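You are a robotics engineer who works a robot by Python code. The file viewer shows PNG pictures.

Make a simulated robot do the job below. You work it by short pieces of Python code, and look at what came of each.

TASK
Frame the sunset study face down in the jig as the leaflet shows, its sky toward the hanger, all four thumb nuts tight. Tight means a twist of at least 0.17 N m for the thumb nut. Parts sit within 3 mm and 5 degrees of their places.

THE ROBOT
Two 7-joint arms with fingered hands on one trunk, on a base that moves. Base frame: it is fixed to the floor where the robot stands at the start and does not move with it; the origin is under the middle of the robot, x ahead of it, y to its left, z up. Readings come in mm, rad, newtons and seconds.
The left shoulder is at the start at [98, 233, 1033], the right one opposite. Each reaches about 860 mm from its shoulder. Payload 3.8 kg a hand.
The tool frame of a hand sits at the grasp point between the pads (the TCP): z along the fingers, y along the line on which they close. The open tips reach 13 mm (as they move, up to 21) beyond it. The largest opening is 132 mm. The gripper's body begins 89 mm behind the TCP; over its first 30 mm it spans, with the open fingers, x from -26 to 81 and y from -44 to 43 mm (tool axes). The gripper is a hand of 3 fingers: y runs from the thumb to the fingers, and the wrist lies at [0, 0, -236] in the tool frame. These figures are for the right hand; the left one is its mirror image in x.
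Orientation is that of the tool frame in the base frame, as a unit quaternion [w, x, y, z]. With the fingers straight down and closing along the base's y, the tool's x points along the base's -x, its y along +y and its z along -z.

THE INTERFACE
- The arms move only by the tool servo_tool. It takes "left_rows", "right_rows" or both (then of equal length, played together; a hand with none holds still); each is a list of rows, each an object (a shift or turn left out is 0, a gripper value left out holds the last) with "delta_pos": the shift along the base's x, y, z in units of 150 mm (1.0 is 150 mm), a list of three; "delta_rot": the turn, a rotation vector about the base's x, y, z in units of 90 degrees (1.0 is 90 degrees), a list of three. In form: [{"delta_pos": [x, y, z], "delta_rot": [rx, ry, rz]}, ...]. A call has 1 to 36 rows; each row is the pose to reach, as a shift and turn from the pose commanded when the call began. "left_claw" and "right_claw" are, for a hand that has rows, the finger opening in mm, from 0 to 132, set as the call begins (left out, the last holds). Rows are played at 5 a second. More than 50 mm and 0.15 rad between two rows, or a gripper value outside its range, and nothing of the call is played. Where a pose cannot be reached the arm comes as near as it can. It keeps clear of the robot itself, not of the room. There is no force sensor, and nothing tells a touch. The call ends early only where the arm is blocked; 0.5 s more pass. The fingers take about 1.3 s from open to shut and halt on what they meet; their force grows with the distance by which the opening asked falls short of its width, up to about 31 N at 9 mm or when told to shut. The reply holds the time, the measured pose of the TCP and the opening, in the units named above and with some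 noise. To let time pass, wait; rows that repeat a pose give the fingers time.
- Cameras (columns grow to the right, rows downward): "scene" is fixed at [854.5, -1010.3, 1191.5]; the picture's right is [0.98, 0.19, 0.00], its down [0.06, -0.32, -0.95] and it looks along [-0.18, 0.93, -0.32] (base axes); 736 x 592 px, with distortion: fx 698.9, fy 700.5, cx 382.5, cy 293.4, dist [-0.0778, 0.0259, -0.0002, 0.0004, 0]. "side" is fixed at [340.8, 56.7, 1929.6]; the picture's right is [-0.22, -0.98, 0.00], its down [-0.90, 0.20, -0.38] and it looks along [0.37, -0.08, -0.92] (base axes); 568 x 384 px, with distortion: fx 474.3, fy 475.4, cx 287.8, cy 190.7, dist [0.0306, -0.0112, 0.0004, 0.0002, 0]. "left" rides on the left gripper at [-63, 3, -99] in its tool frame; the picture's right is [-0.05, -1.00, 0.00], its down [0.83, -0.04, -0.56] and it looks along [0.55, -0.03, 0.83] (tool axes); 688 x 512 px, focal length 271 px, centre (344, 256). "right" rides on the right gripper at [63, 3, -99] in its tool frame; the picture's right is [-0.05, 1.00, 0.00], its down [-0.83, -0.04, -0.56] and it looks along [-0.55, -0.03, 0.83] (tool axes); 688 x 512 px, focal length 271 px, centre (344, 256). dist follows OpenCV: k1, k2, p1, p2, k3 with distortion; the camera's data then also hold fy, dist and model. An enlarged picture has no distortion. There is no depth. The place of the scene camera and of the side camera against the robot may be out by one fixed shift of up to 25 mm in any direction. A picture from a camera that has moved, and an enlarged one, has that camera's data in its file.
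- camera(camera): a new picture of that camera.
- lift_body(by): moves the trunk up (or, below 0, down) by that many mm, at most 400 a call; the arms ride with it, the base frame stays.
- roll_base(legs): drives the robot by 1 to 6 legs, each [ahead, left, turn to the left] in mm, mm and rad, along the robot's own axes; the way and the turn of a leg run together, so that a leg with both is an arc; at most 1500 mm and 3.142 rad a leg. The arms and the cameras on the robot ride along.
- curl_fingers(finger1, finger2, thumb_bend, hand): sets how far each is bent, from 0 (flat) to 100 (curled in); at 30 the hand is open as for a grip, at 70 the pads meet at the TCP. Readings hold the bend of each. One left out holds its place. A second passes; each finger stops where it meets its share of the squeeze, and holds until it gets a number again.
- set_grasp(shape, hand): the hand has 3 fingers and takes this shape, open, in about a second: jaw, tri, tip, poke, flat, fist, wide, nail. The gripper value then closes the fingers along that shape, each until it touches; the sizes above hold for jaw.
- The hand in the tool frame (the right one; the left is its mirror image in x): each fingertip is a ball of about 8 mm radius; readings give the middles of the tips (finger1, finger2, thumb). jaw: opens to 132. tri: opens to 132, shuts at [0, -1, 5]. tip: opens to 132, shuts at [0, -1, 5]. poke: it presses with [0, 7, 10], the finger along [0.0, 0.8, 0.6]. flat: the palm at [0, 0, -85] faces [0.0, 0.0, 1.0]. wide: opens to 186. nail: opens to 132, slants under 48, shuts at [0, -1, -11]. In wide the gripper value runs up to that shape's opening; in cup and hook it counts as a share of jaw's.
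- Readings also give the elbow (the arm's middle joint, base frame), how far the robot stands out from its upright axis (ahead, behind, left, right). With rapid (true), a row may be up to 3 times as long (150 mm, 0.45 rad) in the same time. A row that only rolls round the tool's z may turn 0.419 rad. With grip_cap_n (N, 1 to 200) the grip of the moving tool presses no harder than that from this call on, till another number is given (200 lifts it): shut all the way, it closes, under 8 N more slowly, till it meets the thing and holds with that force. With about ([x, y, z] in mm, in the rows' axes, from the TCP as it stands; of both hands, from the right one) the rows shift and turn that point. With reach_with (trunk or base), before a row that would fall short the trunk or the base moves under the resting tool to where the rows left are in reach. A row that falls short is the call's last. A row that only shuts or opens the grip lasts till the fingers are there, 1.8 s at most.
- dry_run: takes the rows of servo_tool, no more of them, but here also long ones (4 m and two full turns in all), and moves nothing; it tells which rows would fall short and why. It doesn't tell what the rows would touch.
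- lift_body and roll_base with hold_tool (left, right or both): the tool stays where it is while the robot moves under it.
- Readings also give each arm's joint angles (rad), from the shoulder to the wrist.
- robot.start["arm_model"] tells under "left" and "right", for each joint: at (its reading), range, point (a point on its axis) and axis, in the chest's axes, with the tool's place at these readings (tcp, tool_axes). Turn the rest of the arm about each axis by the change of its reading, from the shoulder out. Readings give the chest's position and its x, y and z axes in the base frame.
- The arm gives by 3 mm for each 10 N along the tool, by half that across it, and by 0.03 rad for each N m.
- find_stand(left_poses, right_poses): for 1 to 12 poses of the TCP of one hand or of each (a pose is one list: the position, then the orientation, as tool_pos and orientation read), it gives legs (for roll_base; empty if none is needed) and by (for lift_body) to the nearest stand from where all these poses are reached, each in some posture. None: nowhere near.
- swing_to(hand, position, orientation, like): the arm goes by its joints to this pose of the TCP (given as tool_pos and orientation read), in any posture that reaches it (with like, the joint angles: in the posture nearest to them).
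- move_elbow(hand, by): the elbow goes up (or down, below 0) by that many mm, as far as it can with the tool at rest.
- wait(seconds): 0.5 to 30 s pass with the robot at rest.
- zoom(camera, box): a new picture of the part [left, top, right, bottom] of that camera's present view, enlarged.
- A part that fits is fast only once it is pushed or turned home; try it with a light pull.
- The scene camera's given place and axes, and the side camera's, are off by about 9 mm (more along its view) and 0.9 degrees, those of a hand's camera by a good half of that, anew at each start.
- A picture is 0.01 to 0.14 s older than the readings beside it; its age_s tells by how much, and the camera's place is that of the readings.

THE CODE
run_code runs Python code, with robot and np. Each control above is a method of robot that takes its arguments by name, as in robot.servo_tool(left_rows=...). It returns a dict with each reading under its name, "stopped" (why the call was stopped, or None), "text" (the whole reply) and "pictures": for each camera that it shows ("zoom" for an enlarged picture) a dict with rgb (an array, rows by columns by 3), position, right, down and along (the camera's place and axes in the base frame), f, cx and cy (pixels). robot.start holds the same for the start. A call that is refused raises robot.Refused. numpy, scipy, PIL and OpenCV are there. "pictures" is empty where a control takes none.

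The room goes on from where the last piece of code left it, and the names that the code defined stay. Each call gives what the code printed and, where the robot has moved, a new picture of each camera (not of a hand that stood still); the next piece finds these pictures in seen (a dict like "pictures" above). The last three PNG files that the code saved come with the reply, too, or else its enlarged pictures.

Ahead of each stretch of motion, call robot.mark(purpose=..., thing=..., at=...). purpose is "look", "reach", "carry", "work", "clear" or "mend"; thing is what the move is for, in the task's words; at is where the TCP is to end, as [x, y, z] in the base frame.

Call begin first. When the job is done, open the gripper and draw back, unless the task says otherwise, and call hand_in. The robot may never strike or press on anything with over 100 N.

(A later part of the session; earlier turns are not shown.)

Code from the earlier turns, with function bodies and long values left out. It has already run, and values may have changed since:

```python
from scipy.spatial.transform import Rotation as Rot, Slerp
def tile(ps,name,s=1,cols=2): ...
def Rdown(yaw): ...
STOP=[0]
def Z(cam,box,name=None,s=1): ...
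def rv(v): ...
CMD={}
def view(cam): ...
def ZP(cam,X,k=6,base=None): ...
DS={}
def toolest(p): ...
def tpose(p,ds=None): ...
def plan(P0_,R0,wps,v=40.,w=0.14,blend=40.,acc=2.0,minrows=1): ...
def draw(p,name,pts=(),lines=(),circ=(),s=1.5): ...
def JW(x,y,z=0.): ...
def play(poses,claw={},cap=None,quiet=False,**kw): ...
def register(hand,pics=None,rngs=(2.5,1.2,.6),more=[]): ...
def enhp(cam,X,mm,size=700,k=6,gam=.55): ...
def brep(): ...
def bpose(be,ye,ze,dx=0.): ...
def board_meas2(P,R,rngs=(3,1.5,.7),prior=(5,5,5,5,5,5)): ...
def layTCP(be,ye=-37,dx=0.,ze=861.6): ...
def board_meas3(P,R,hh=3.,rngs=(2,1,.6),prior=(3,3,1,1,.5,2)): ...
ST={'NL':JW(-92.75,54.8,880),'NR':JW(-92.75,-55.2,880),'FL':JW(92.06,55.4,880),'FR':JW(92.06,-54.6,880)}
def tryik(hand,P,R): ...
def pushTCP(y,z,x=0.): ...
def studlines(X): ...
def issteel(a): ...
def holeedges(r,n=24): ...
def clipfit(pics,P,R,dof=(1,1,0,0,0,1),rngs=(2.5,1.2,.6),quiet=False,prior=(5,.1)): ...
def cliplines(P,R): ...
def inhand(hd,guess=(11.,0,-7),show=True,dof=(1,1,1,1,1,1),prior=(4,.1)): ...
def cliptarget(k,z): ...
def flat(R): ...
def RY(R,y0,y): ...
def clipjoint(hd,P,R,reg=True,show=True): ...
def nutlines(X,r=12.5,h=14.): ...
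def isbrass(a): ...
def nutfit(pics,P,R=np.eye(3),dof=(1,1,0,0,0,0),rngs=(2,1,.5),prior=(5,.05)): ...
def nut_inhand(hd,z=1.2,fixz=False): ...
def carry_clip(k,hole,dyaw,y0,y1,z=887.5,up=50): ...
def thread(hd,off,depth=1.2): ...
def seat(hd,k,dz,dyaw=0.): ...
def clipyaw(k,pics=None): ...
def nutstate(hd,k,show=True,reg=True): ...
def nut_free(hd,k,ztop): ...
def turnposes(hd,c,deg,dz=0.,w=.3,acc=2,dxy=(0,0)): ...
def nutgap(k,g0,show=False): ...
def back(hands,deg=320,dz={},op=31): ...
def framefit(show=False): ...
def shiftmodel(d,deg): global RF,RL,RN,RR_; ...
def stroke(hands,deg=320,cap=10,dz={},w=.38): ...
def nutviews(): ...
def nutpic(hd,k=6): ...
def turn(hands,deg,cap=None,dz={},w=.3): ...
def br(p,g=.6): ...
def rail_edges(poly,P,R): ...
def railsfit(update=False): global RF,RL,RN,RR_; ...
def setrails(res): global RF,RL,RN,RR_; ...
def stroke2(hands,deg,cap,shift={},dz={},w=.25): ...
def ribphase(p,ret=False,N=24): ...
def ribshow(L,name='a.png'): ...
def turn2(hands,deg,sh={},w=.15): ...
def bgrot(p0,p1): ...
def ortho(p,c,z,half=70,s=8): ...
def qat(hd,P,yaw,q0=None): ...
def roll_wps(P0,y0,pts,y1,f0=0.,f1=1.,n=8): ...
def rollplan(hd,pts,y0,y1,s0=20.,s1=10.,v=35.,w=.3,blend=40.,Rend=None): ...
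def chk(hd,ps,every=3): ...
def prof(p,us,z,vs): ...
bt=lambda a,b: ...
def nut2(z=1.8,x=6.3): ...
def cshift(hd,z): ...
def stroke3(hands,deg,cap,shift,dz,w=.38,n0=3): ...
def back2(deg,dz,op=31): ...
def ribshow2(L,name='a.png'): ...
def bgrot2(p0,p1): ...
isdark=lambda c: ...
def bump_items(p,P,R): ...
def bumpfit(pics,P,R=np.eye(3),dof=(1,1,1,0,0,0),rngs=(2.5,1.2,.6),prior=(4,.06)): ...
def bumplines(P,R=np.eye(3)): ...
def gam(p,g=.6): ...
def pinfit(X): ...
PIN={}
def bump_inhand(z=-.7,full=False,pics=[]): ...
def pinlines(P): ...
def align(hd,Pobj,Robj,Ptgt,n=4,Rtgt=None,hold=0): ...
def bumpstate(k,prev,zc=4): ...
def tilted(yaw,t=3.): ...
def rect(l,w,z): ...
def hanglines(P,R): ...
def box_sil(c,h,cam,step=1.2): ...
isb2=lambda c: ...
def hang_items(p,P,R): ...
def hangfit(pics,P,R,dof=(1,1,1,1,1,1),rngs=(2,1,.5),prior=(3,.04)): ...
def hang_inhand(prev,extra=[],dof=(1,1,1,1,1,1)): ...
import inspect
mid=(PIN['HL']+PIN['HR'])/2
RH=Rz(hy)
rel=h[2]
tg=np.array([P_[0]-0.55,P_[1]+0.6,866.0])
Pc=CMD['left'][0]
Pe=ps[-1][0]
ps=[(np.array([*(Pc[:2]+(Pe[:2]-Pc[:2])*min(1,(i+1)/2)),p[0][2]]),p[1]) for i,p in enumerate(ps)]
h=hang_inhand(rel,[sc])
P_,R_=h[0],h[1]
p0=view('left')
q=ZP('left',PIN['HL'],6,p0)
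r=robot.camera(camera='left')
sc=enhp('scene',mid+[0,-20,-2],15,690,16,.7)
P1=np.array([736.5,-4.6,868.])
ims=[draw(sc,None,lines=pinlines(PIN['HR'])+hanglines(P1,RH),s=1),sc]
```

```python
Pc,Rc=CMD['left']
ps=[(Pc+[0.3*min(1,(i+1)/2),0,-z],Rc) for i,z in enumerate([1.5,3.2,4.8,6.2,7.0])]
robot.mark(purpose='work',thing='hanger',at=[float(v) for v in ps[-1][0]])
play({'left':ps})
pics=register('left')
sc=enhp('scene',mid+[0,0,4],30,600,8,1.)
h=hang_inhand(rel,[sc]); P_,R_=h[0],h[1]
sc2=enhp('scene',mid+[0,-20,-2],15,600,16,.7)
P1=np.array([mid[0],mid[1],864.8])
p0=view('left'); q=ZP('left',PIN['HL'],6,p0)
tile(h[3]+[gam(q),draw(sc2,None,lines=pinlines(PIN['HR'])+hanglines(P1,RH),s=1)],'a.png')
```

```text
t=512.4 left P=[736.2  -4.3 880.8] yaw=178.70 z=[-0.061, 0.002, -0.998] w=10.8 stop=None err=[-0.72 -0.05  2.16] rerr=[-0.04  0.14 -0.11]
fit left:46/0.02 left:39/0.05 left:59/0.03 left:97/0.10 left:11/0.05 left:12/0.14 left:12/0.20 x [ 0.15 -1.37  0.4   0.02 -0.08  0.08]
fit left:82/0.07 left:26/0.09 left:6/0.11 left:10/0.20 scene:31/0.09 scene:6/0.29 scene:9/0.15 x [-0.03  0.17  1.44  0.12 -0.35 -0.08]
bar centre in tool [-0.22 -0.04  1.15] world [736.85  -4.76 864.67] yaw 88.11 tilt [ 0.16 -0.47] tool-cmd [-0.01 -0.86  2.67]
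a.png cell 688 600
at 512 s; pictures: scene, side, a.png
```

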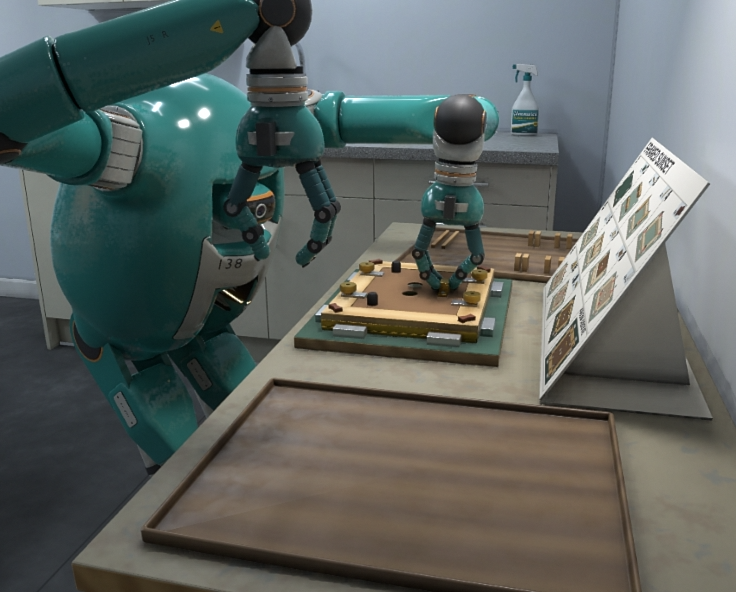

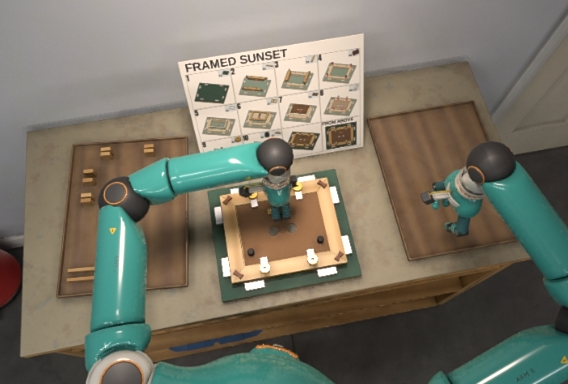

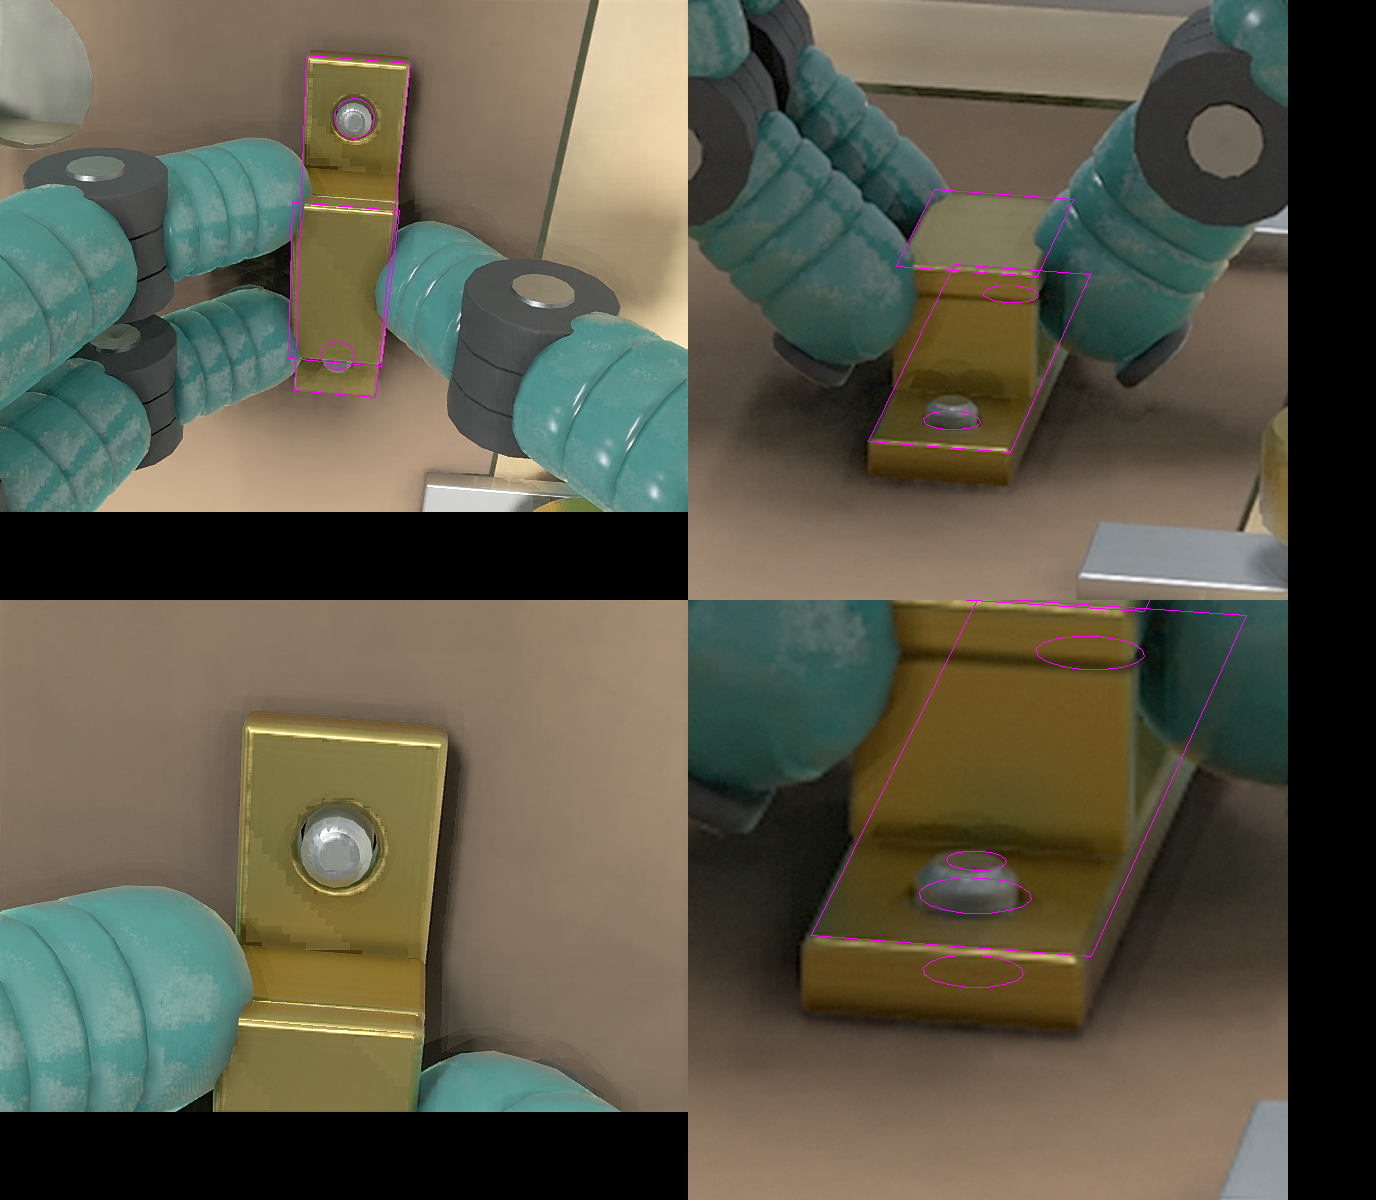

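```python
rel=h[2]
scA=enhp('scene',mid+[0,0,4],30,600,16,1.)
Pc,Rc=CMD['left']
ps=[(Pc+[0,0,z],Rc) for z in [2,4,5.7]]
robot.mark(purpose='work',thing='hanger',at=[float(v) for v in ps[-1][0]])
play({'left':ps})
pics=register('left')
sc=enhp('scene',mid+[0,0,4],30,600,16,1.)
h=hang_inhand(rel,[sc]); P_,R_=h[0],h[1]
tile([scA,sc]+h[3],'a.png')
```

```text
t=513.3 left P=[736.6  -5.  883.2] yaw=178.63 z=[-0.062, 0.004, -0.998] w=10.8 stop=None err=[-0.32 -0.75 -1.14] rerr=[ 0.04  0.22 -0.2 ]
fit left:48/0.07 left:42/0.03 left:57/0.07 left:96/0.10 left:11/0.02 left:12/0.11 left:12/0.14 x [-0.26 -0.42  0.02  0.03 -0.22  0.24]
fit left:84/0.09 left:28/0.08 left:7/0.18 left:10/0.25 scene:29/0.10 scene:6/0.33 scene:15/0.25 x [-0.01 -0.17 -1.68 -0.51 -0.35  0.33]
bar centre in tool [-0.05 -0.13  2.82] world [736.63  -4.58 864.84] yaw 88.32 tilt [-0.02 -0.32] tool-cmd [-0.25 -0.48 -1.18]
a.png cell 688 599
at 513 s; pictures: scene, side, a.png
```

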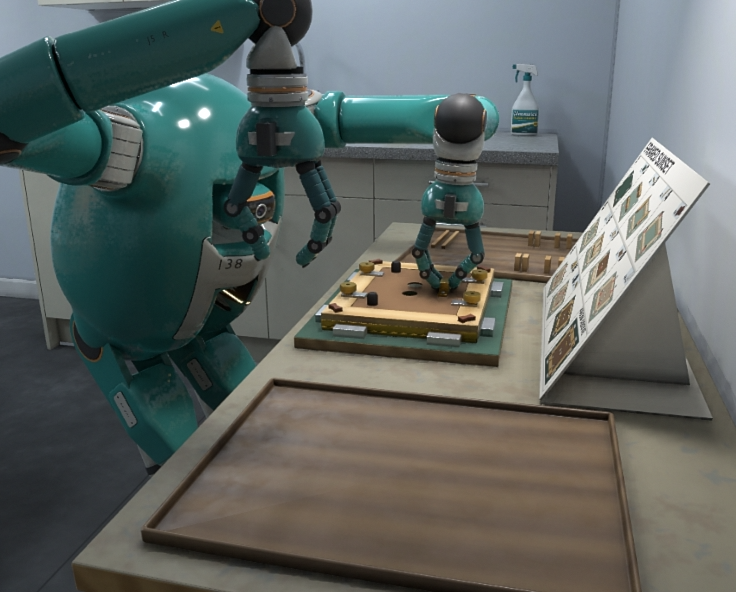

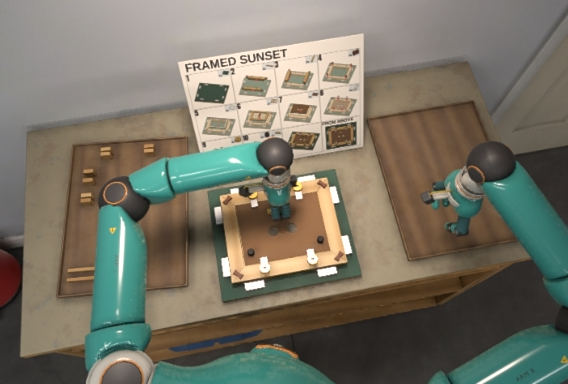

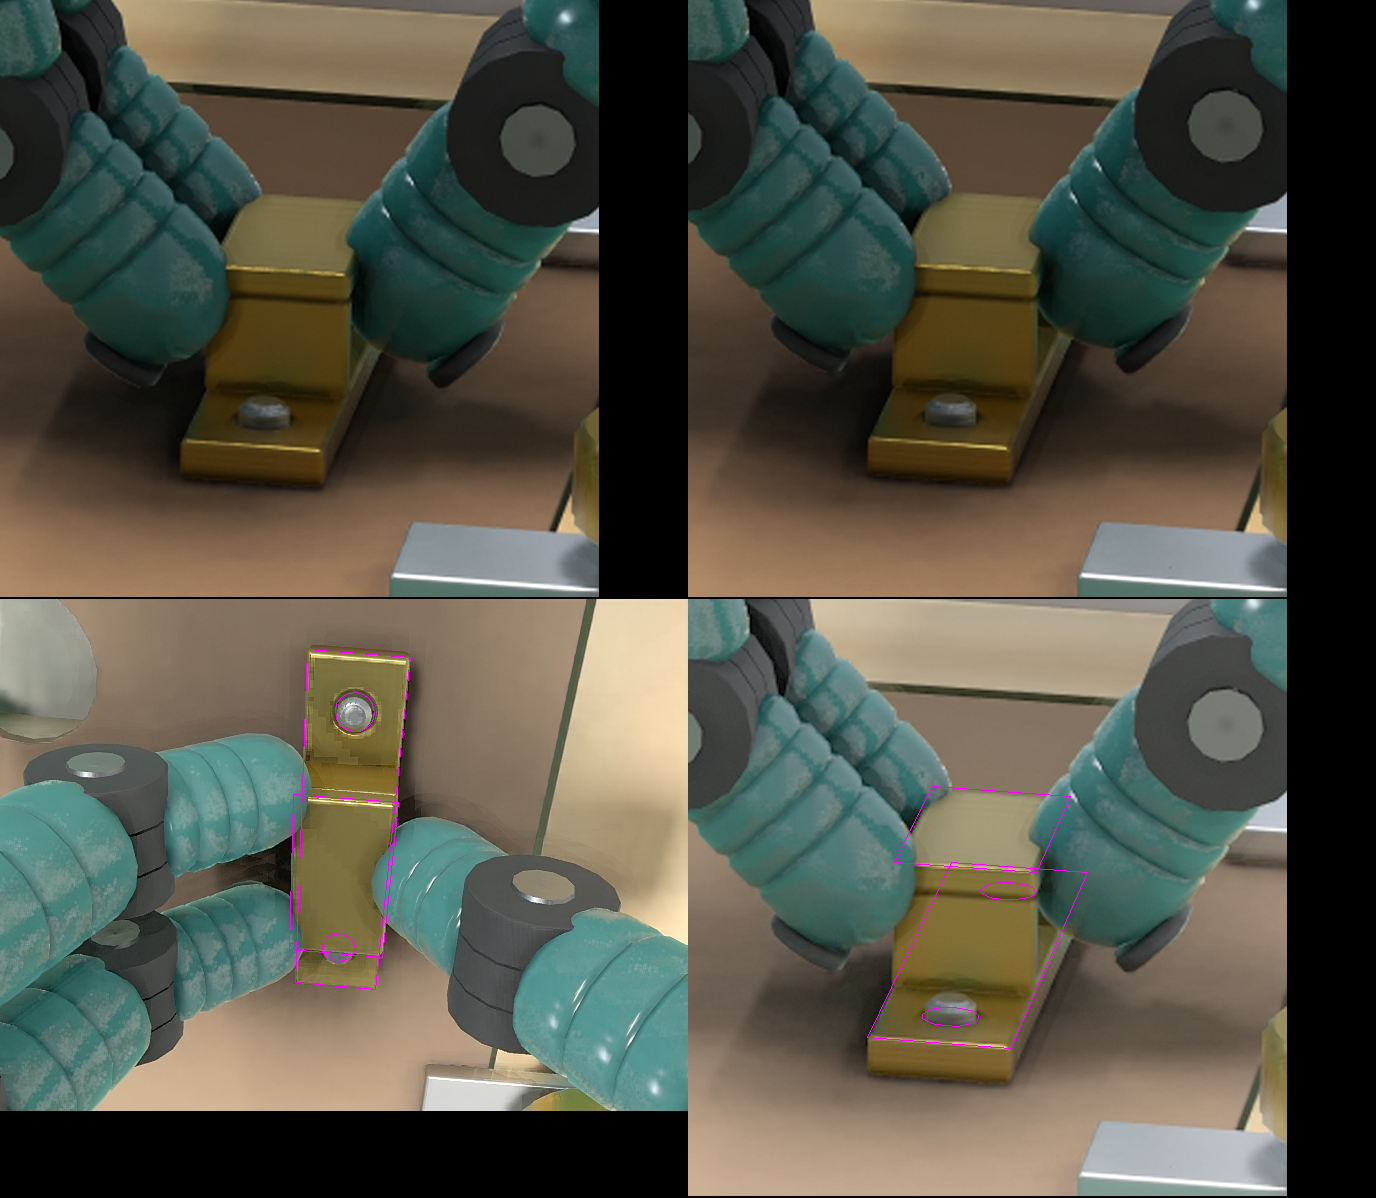

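```python
scB=sc
Pc,Rc=CMD['left']
ps=[(Pc+[0,0,z],Rc) for z in [1.2,2.2]]
robot.mark(purpose='work',thing='hanger',at=[float(v) for v in ps[-1][0]])
play({'left':ps})
pics=register('left')
sc=enhp('scene',mid+[0,0,4],30,600,16,1.)
h=hang_inhand(rel,[sc]); P_,R_=h[0],h[1]
tile([scB,sc]+h[3],'a.png')
```

```text
t=513.8 left P=[735.7  -3.8 883.8] yaw=178.63 z=[-0.064, 0.005, -0.998] w=10.7 stop=None err=[-1.22  0.45 -2.74] rerr=[ 0.12  0.3  -0.2 ]
fit left:51/0.03 left:41/0.05 left:55/0.04 left:97/0.13 left:11/0.05 left:13/0.13 left:11/0.05 x [ 0.09 -1.35 -0.12  0.01 -0.3   0.2 ]
fit left:84/0.17 left:20/0.16 left:7/0.05 left:14/0.24 scene:22/0.44 scene:22/0.23 x [ 0.1   0.06  0.57  5.37 -1.01 -0.07]
bar centre in tool [-0.21 -0.09  0.57] world [736.29  -3.53 867.86] yaw 88.15 tilt [-0.4 -3.7] tool-cmd [-0.81 -0.49 -2.64]
a.png cell 688 599
at 514 s; pictures: scene, side, a.png
```

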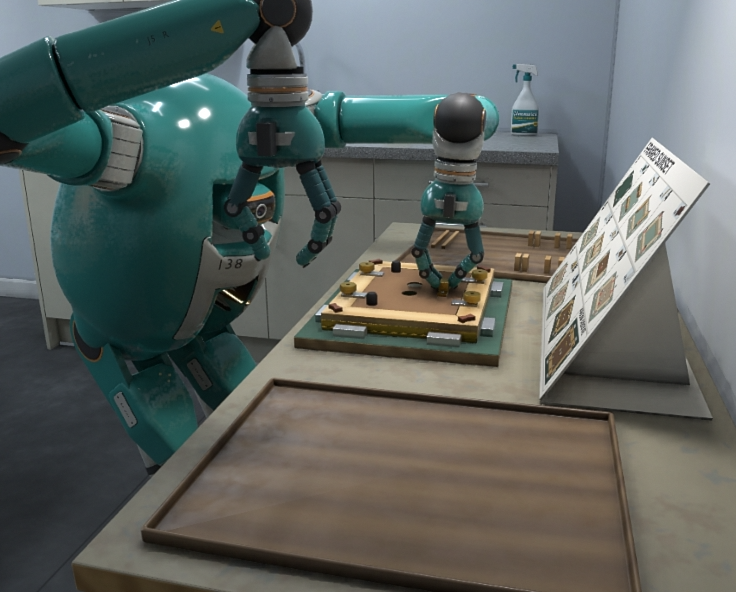

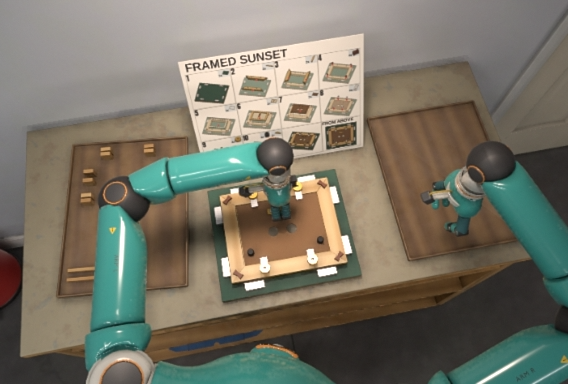

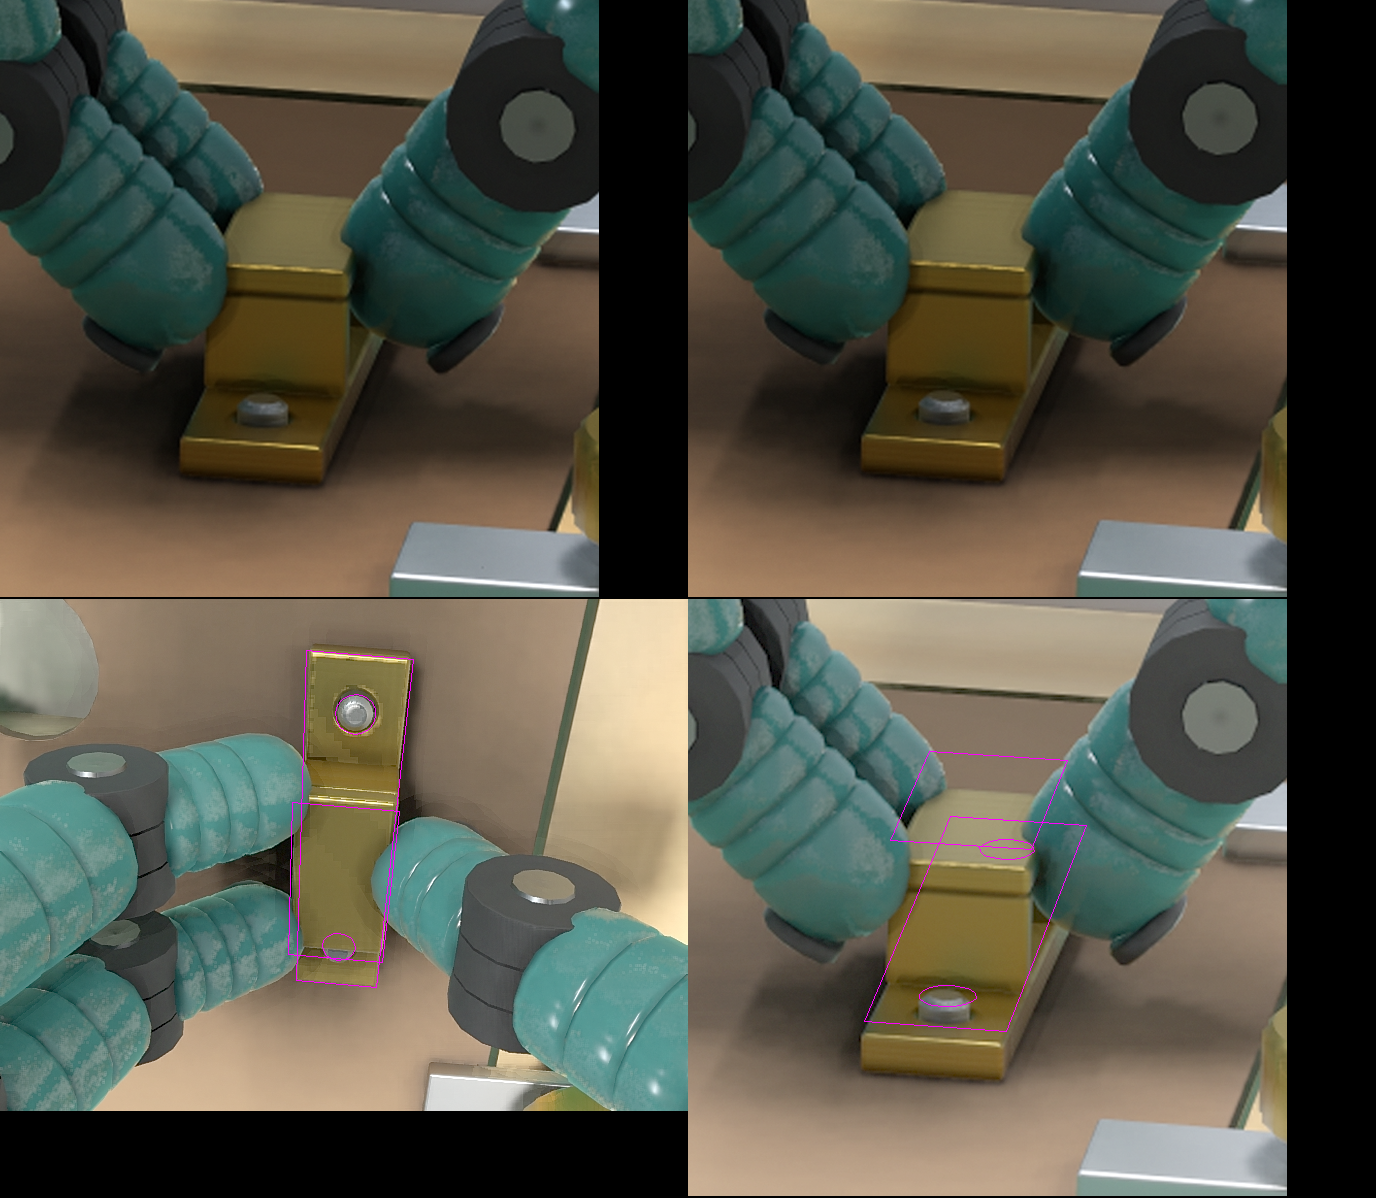

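```python
Pc,Rc=CMD['left']
Pend=np.array([650,290,1010.])
robot.mark(purpose='clear',thing='hanger',at=[float(v) for v in Pend])
play({'left':[(Pc+[0,0,-1.],Rc),(Pc+[0,0,-1.],Rc)]},{'left':28})
ps=plan(*CMD['left'],[(Pc+[0,0,75],Rc,25),(Pend,Rdown(178.5),40)],blend=35)
chk('left',ps)
play({'left':ps})
```

```text
t=514.7 left P=[735.7  -4.  884.2] yaw=178.63 z=[-0.064, 0.005, -0.998] w=21.4 stop=None err=[-1.22  0.25 -1.34] rerr=[ 0.12  0.3  -0.2 ]
left 13 rows; max step [37.73  0.01] end q [ 1.9   1.82 -0.87  2.36 -1.    1.74  1.42] maxerr 0.0
t=517.8 left P=[ 647.7  288.8 1009.2] yaw=178.22 z=[-0.001, 0.004, -1.0] w=26.9 stop=None err=[-2.3 -1.2 -0.8] rerr=[ 0.24  0.08 -0.28]
at 518 s; pictures: scene, left, side
```

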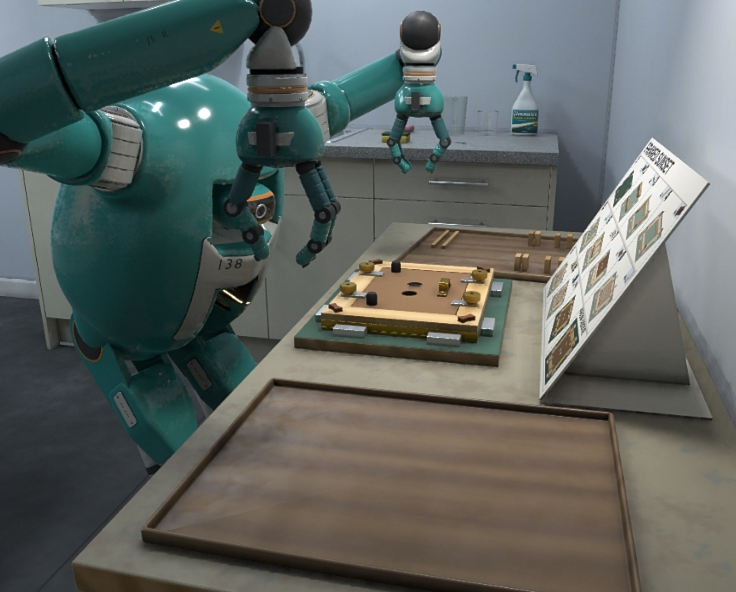

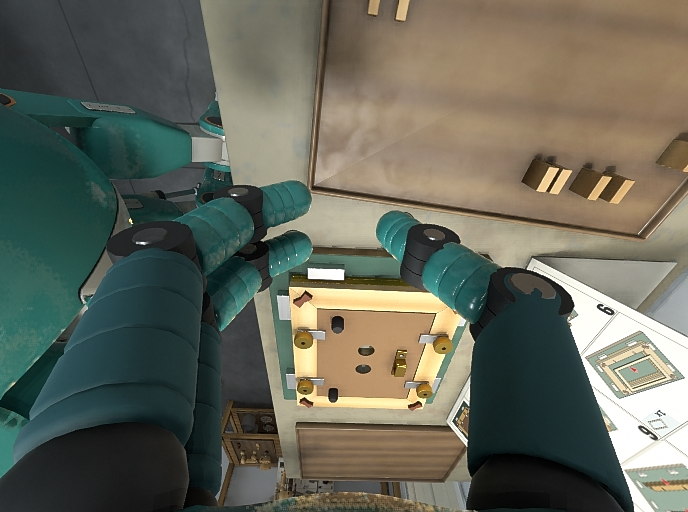

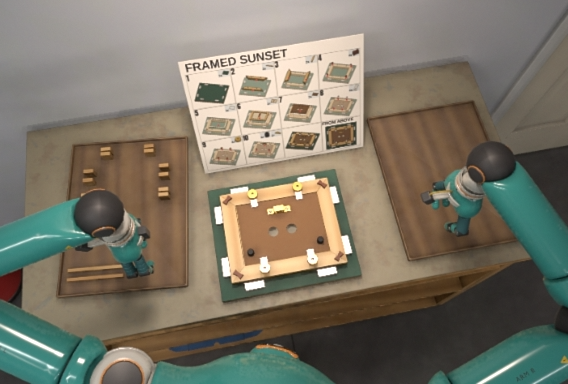

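```python
o=railsfit(); 
for k in ST: print(k, clipyaw(k))
a=Z('side',[200,160,370,310]); b=Z('scene',[290,235,520,375]); c=Z('side',[315,110,370,158]); d=Z('left',[265,260,475,420])
tile([a,b,c,d],'a.png')
```

```text
fit side:104/0.12 side:100/0.10 scene:110/0.11 scene:112/0.05
N d [-0.06 -0.02] jig [-92.34   0.16] yaw -0.44
fit side:84/0.08 side:89/0.08 scene:157/0.07 scene:142/0.02
F d [-0.26 -0.17] jig [92.25 -0.82] yaw -0.32
fit side:67/0.07 side:64/0.10 scene:96/0.05 scene:91/0.02 scene:65/0.02 scene:24/0.07
R d [ 0.01 -0.03] jig [  -1.21 -118.06] yaw -0.11
fit side:81/0.09 side:77/0.03 scene:40/0.05 scene:42/0.08 scene:76/0.04 scene:88/0.04
L d [-0.02 -0.04] jig [  1.07 117.68] yaw -0.2
fit side:33/0.08
NL off [-0.6  -0.58] yaw -0.53
NL (array([601.17,  54.92, 868.85]), array([[ 1.  ,  0.04,  0.  ],
       [-0.04,  1.  ,  0.  ],
       [ 0.  ,  0.  ,  1.  ]]), array([[[180, 139,  93],
        [180, 138,  93],
        [181, 139,  94],
        ...,
        [114,  81,  55],
        [115,  82,  57],
        [115,  82,  57]],

       [[179, 137,  92],
        [179, 137,  93],
        [182, 139,  95],
        ...,
        [116,  83,  57],
        [114,  81,  56],
        [115,  82,  57]],

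       [[181, 140,  93],
        [181, 138,  93],
        [182, 139,  94],
        ...,
        [116,  83,  57],
        [115,  82,  57],
        [115,  82,  57]],

       ...,

       [[ 39,  44,  20],
        [ 40,  44,  21],
        [ 40,  43,  21],
        ...,
        [ 56,  69,  56],
        [ 58,  71,  58],
        [ 58,  70,  58]],

       [[ 35,  38,  14],
        [ 38,  40,  16],
        [ 38,  40,  16],
        ...,
        [ 57,  70,  58],
        [ 59,  72,  59],
        [ 59,  72,  59]],

       [[ 28,  30,   5],
        [ 32,  33,   7],
        [ 33,  34,   9],
        ...,
        [ 57,  69,  57],
        [ 60,  72,  60],
        [ 59,  73,  59]]], shape=(383, 568, 3), dtype=uint8))
fit side:28/0.06
NR off [-0.99 -0.02] yaw -0.76
NR (array([597.03, -54.47, 868.85]), array([[ 1.  ,  0.04,  0.  ],
       [-0.04,  1.  ,  0.  ],
       [ 0.  ,  0.  ,  1.  ]]), array([[[116,  82,  55],
        [119,  85,  58],
        [120,  85,  58],
        ...,
        [177, 135,  88],
        [176, 133,  86],
        [177, 133,  87]],

       [[118,  83,  57],
        [118,  83,  57],
        [119,  84,  57],
        ...,
        [177, 134,  87],
        [177, 134,  87],
        [177, 133,  87]],

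       [[119,  85,  58],
        [117,  83,  56],
        [118,  84,  57],
        ...,
        [178, 135,  88],
        [177, 134,  88],
        [178, 134,  88]],

       ...,

       [[ 35,  40,  14],
        [ 34,  40,  15],
        [ 34,  40,  16],
        ...,
        [ 56,  68,  56],
        [ 56,  67,  56],
        [ 58,  69,  58]],

       [[ 38,  44,  19],
        [ 36,  43,  19],
        [ 36,  44,  20],
        ...,
        [ 58,  70,  58],
        [ 58,  69,  58],
        [ 59,  69,  58]],

       [[ 38,  45,  21],
        [ 35,  43,  20],
        [ 35,  43,  21],
        ...,
        [ 58,  69,  57],
        [ 60,  71,  59],
        [ 59,  69,  58]]], shape=(383, 568, 3), dtype=uint8))
fit side:34/0.10
FL off [-0.95  0.27] yaw 1.12
FL (array([784.67,  49.95, 868.85]), array([[-1.  , -0.01,  0.  ],
       [ 0.01, -1.  ,  0.  ],
       [ 0.  ,  0.  ,  1.  ]]), array([[[137, 117,  96],
        [137, 117,  95],
        [137, 117,  95],
        ...,
        [ 72,  91,  74],
        [ 71,  91,  74],
        [ 71,  91,  74]],

       [[139, 119,  97],
        [138, 118,  96],
        [139, 119,  96],
        ...,
        [ 71,  90,  73],
        [ 72,  91,  74],
        [ 72,  91,  74]],

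       [[142, 122,  99],
        [140, 120,  97],
        [139, 119,  96],
        ...,
        [ 71,  91,  73],
        [ 72,  92,  74],
        [ 73,  92,  75]],

       ...,

       [[225, 182, 129],
        [224, 181, 130],
        [225, 182, 132],
        ...,
        [133,  95,  65],
        [134,  95,  66],
        [134,  96,  67]],

       [[224, 182, 129],
        [224, 182, 129],
        [224, 181, 130],
        ...,
        [132,  93,  64],
        [134,  95,  66],
        [133,  94,  66]],

       [[224, 181, 128],
        [225, 182, 129],
        [224, 181, 129],
        ...,
        [130,  92,  63],
        [133,  95,  66],
        [133,  94,  65]]], shape=(383, 568, 3), dtype=uint8))
fit side:34/0.10
FR off [-0.77  0.15] yaw 0.43
FR (array([781.17, -60.53, 868.85]), array([[-1.  , -0.02,  0.  ],
       [ 0.02, -1.  ,  0.  ],
       [ 0.  ,  0.  ,  1.  ]]), array([[[147, 125, 102],
        [146, 125, 102],
        [146, 125, 102],
        ...,
        [ 72,  90,  74],
        [ 73,  92,  75],
        [ 73,  91,  74]],

       [[148, 127, 103],
        [148, 127, 103],
        [145, 124, 100],
        ...,
        [ 73,  90,  74],
        [ 73,  90,  74],
        [ 73,  91,  73]],

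       [[149, 128, 105],
        [148, 127, 103],
        [148, 126, 102],
        ...,
        [ 74,  92,  75],
        [ 74,  92,  75],
        [ 73,  90,  73]],

       ...,

       [[132, 121, 113],
        [186, 175, 167],
        [248, 238, 231],
        ...,
        [223, 178, 127],
        [224, 180, 129],
        [224, 181, 129]],

       [[153, 140, 131],
        [218, 207, 199],
        [255, 255, 251],
        ...,
        [223, 178, 127],
        [223, 179, 128],
        [224, 180, 129]],

       [[167, 153, 144],
        [233, 222, 215],
        [255, 255, 252],
        ...,
        [224, 180, 129],
        [222, 178, 127],
        [224, 179, 128]]], shape=(383, 568, 3), dtype=uint8))
a.png cell 736 589
at 518 s; pictures: a.png
```

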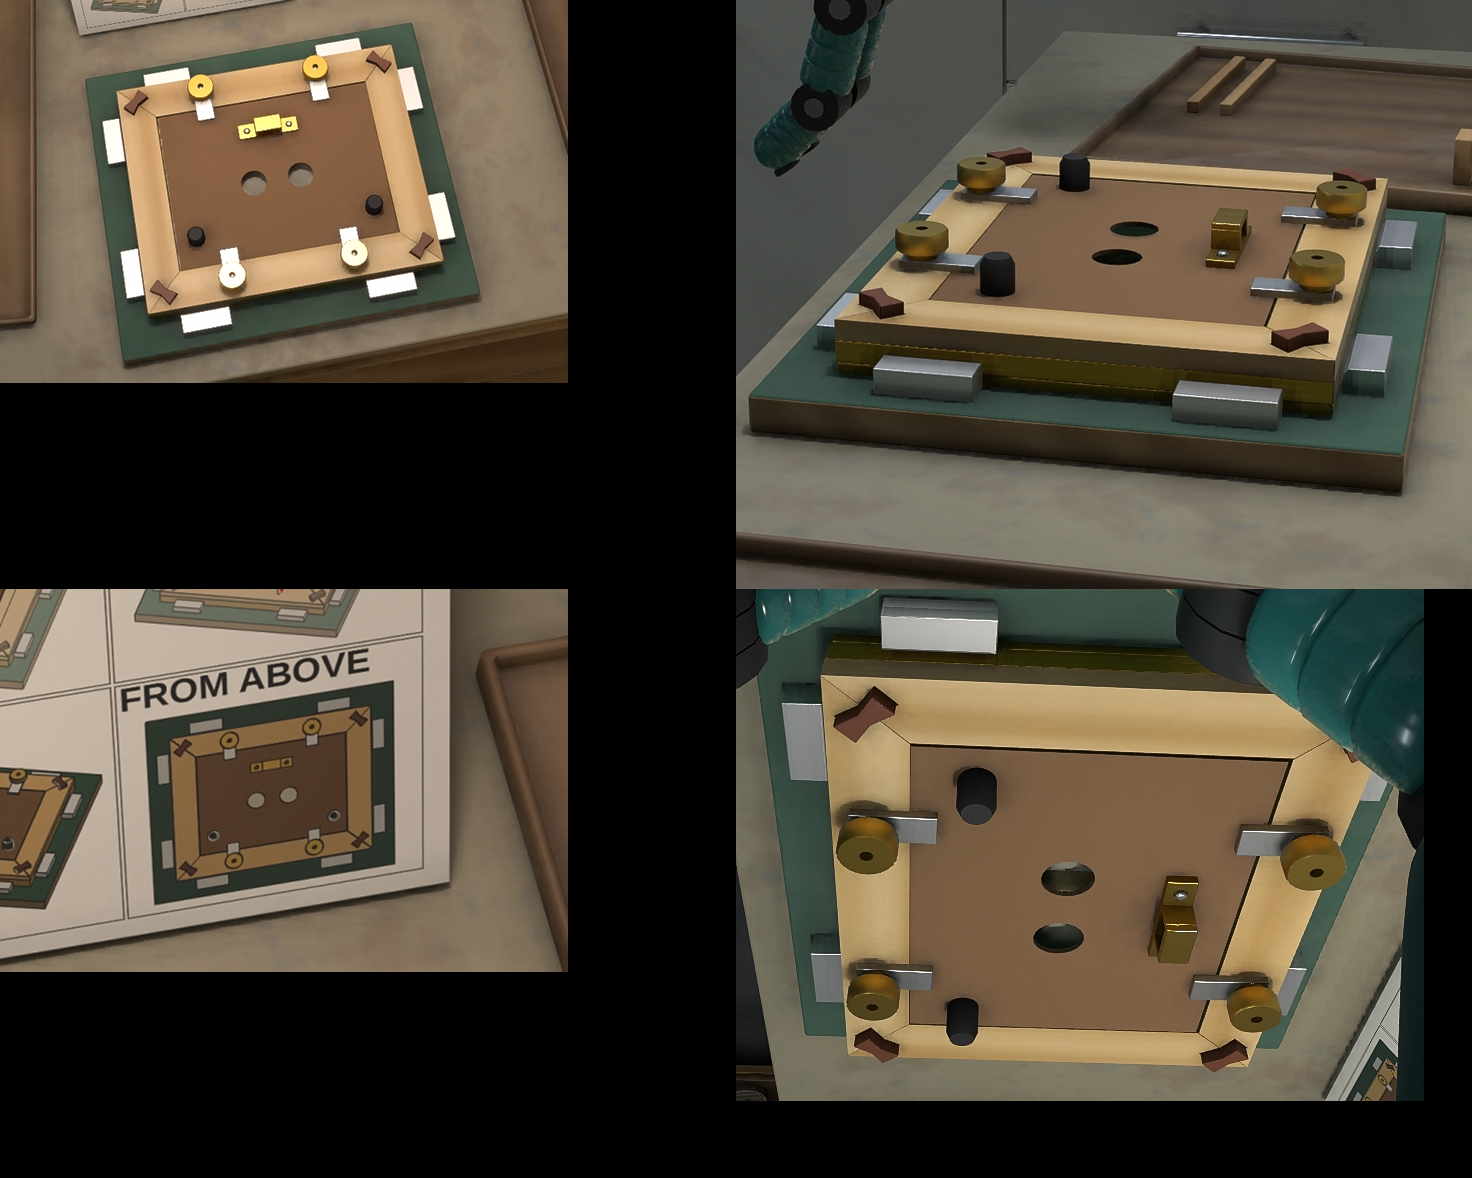

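```python
ks=[JW(a,b,866) for a,b in((-88,-113),(88,-113),(-88,113),(88,113))]
ims=[enhp('scene',X,22,390,12,.8) for X in ks]
ims+=[enhp('scene',np.array([*cliptarget(k,868.85)[0][:2],874.]),22,390,12,.8) for k in ST]
tile(ims,'a.png',cols=4)
a=Z('side',[175,50,280,125]); b=Z('side',[270,35,375,110]); c=Z('side',[190,105,295,180]); d=Z('side',[270,90,375,165])
tile([a,b,c,d],'b.png')
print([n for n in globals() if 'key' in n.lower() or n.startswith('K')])
```

```text
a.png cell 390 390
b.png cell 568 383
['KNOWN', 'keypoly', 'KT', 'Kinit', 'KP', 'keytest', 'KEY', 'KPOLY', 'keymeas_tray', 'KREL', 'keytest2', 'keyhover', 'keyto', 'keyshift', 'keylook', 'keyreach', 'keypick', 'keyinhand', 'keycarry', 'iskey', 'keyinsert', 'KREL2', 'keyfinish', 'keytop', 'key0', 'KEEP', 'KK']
at 518 s; pictures: a.png, b.png
```

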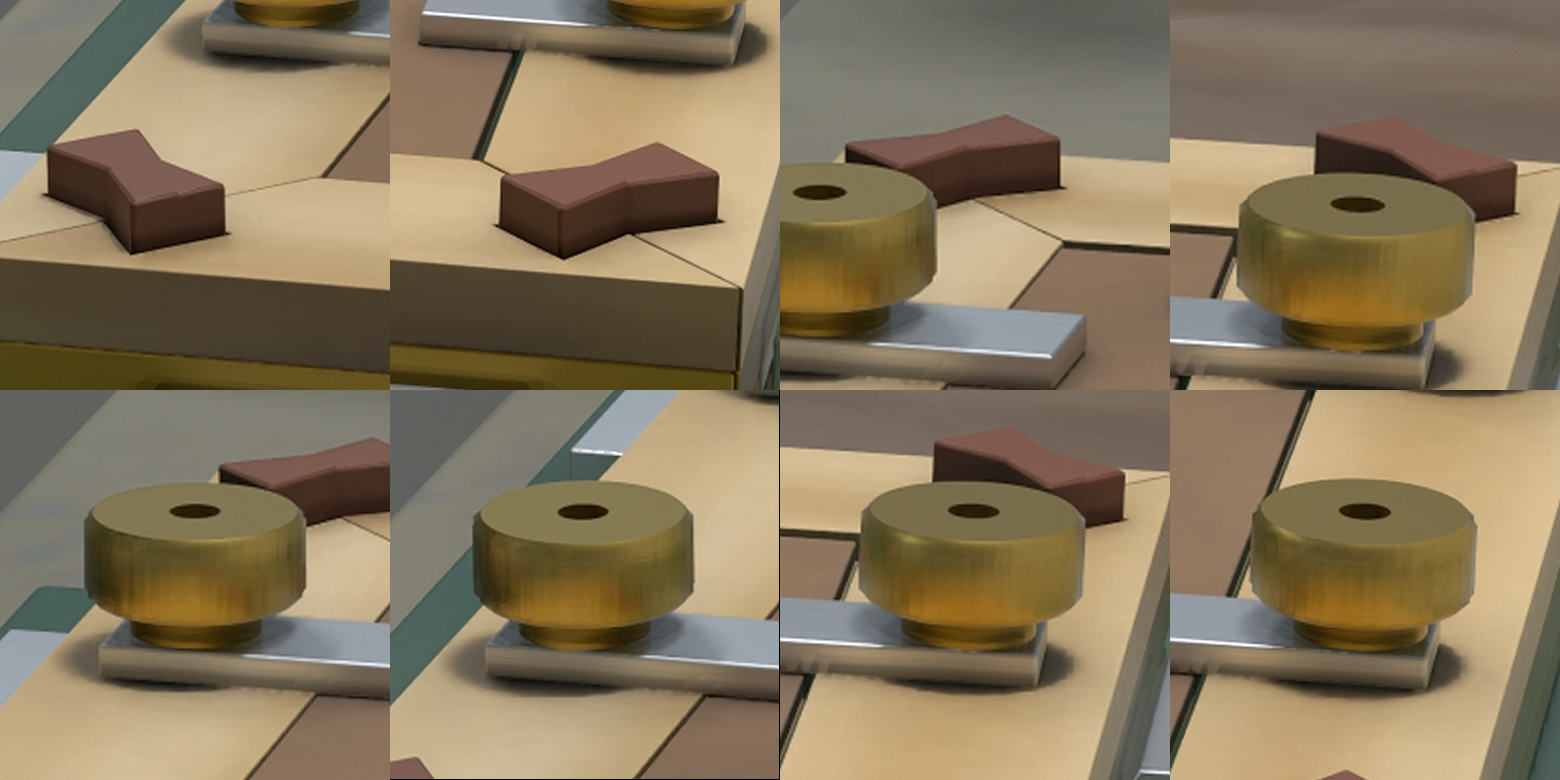

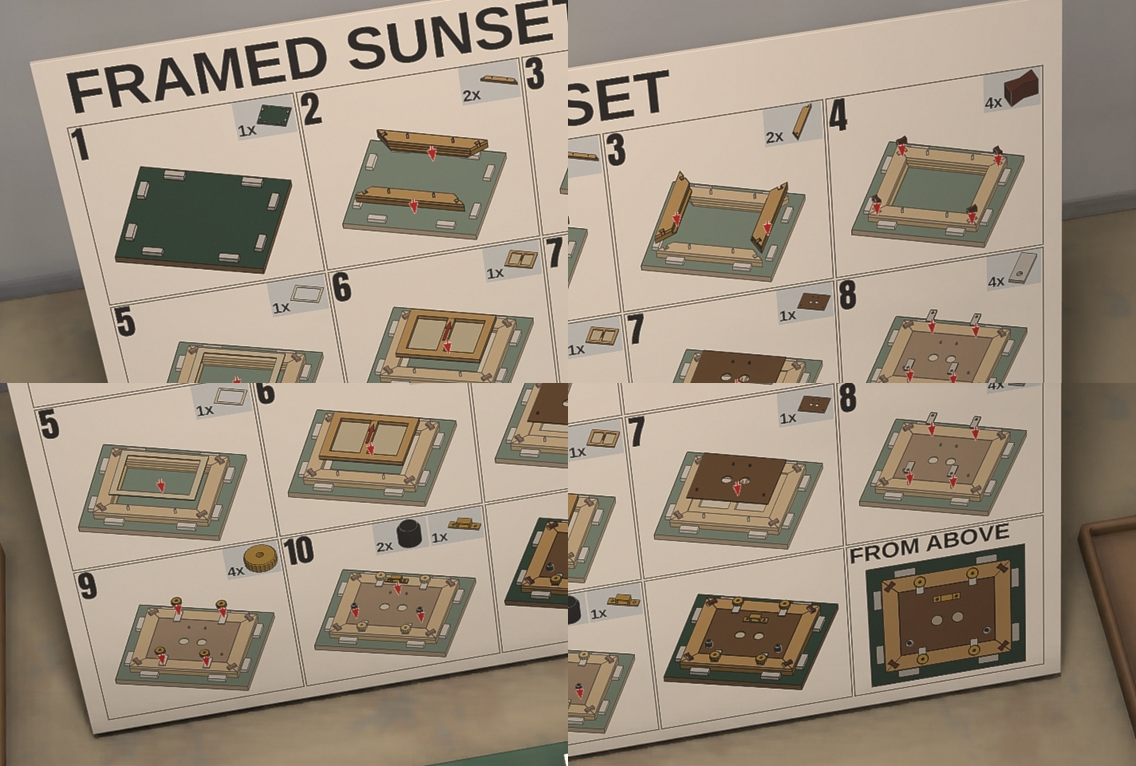

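```python
a=Z('side',[285,125,325,152]); b=Z('side',[285,140,303,152]); c=Z('side',[305,140,323,152]); d=Z('scene',[535,320,590,385])
tile([gam(a),gam(b),gam(c),gam(d)],'b.png')
```

```text
b.png cell 736 589
at 518 s; pictures: b.png
```

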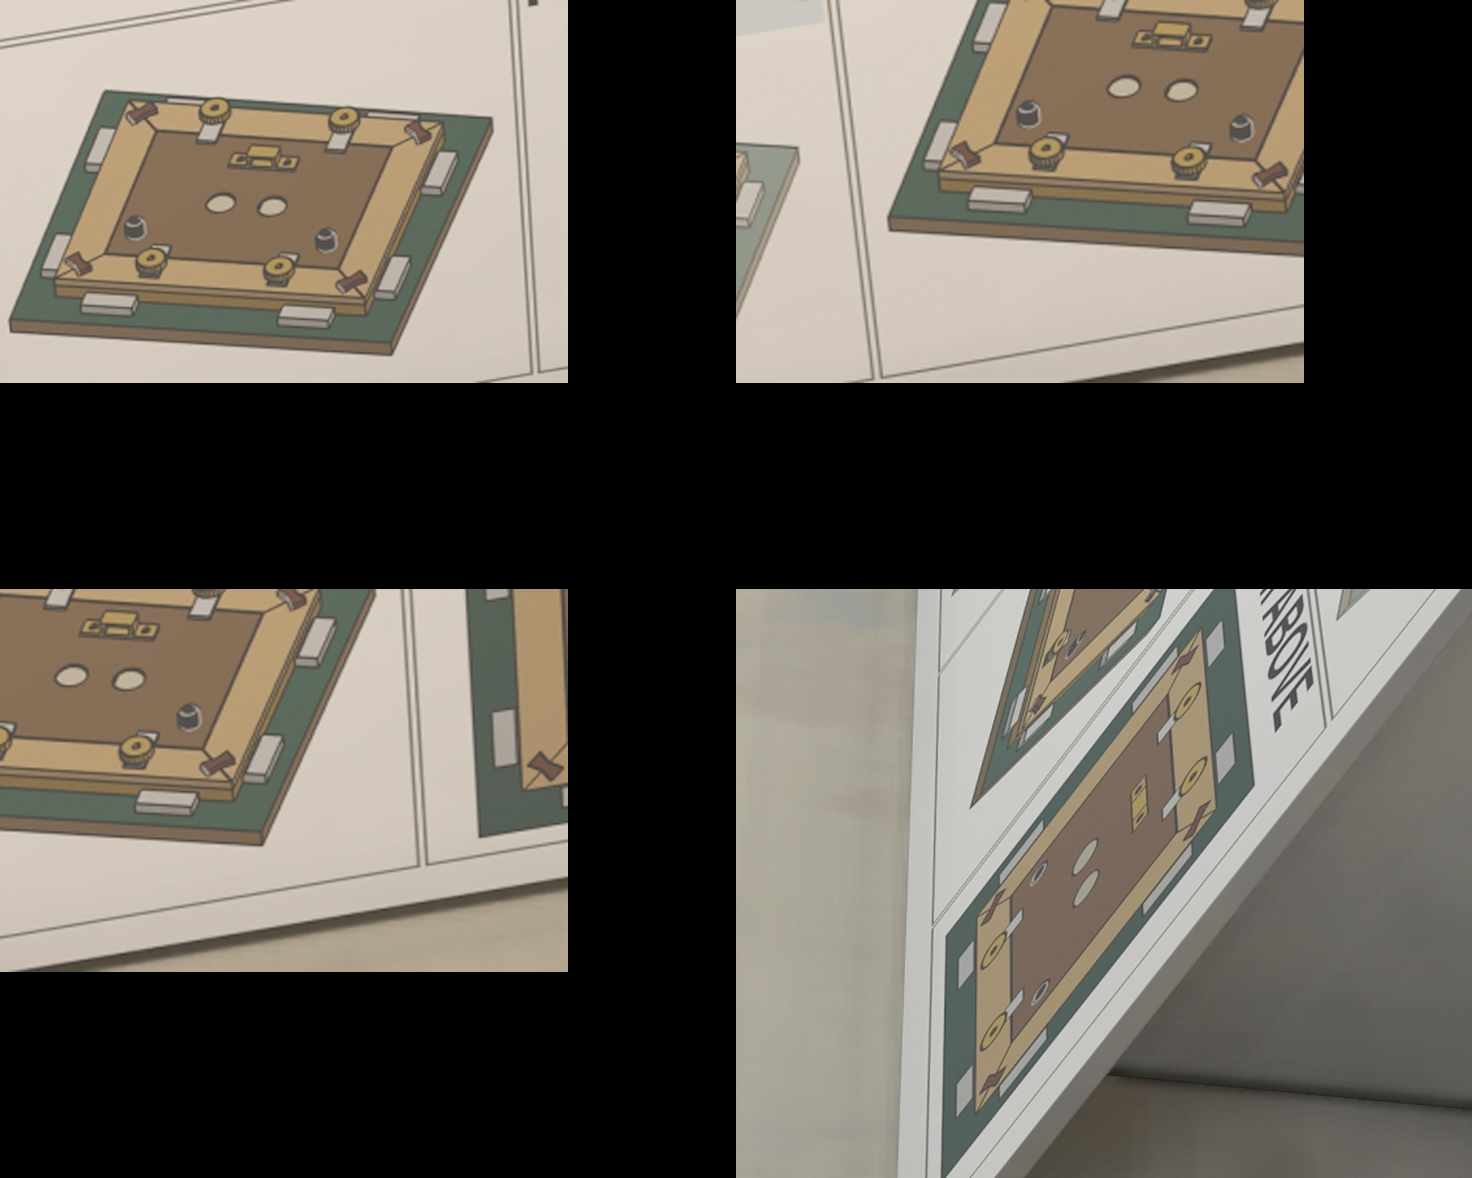

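Request:
hand_in()

```text
Handed in.
```

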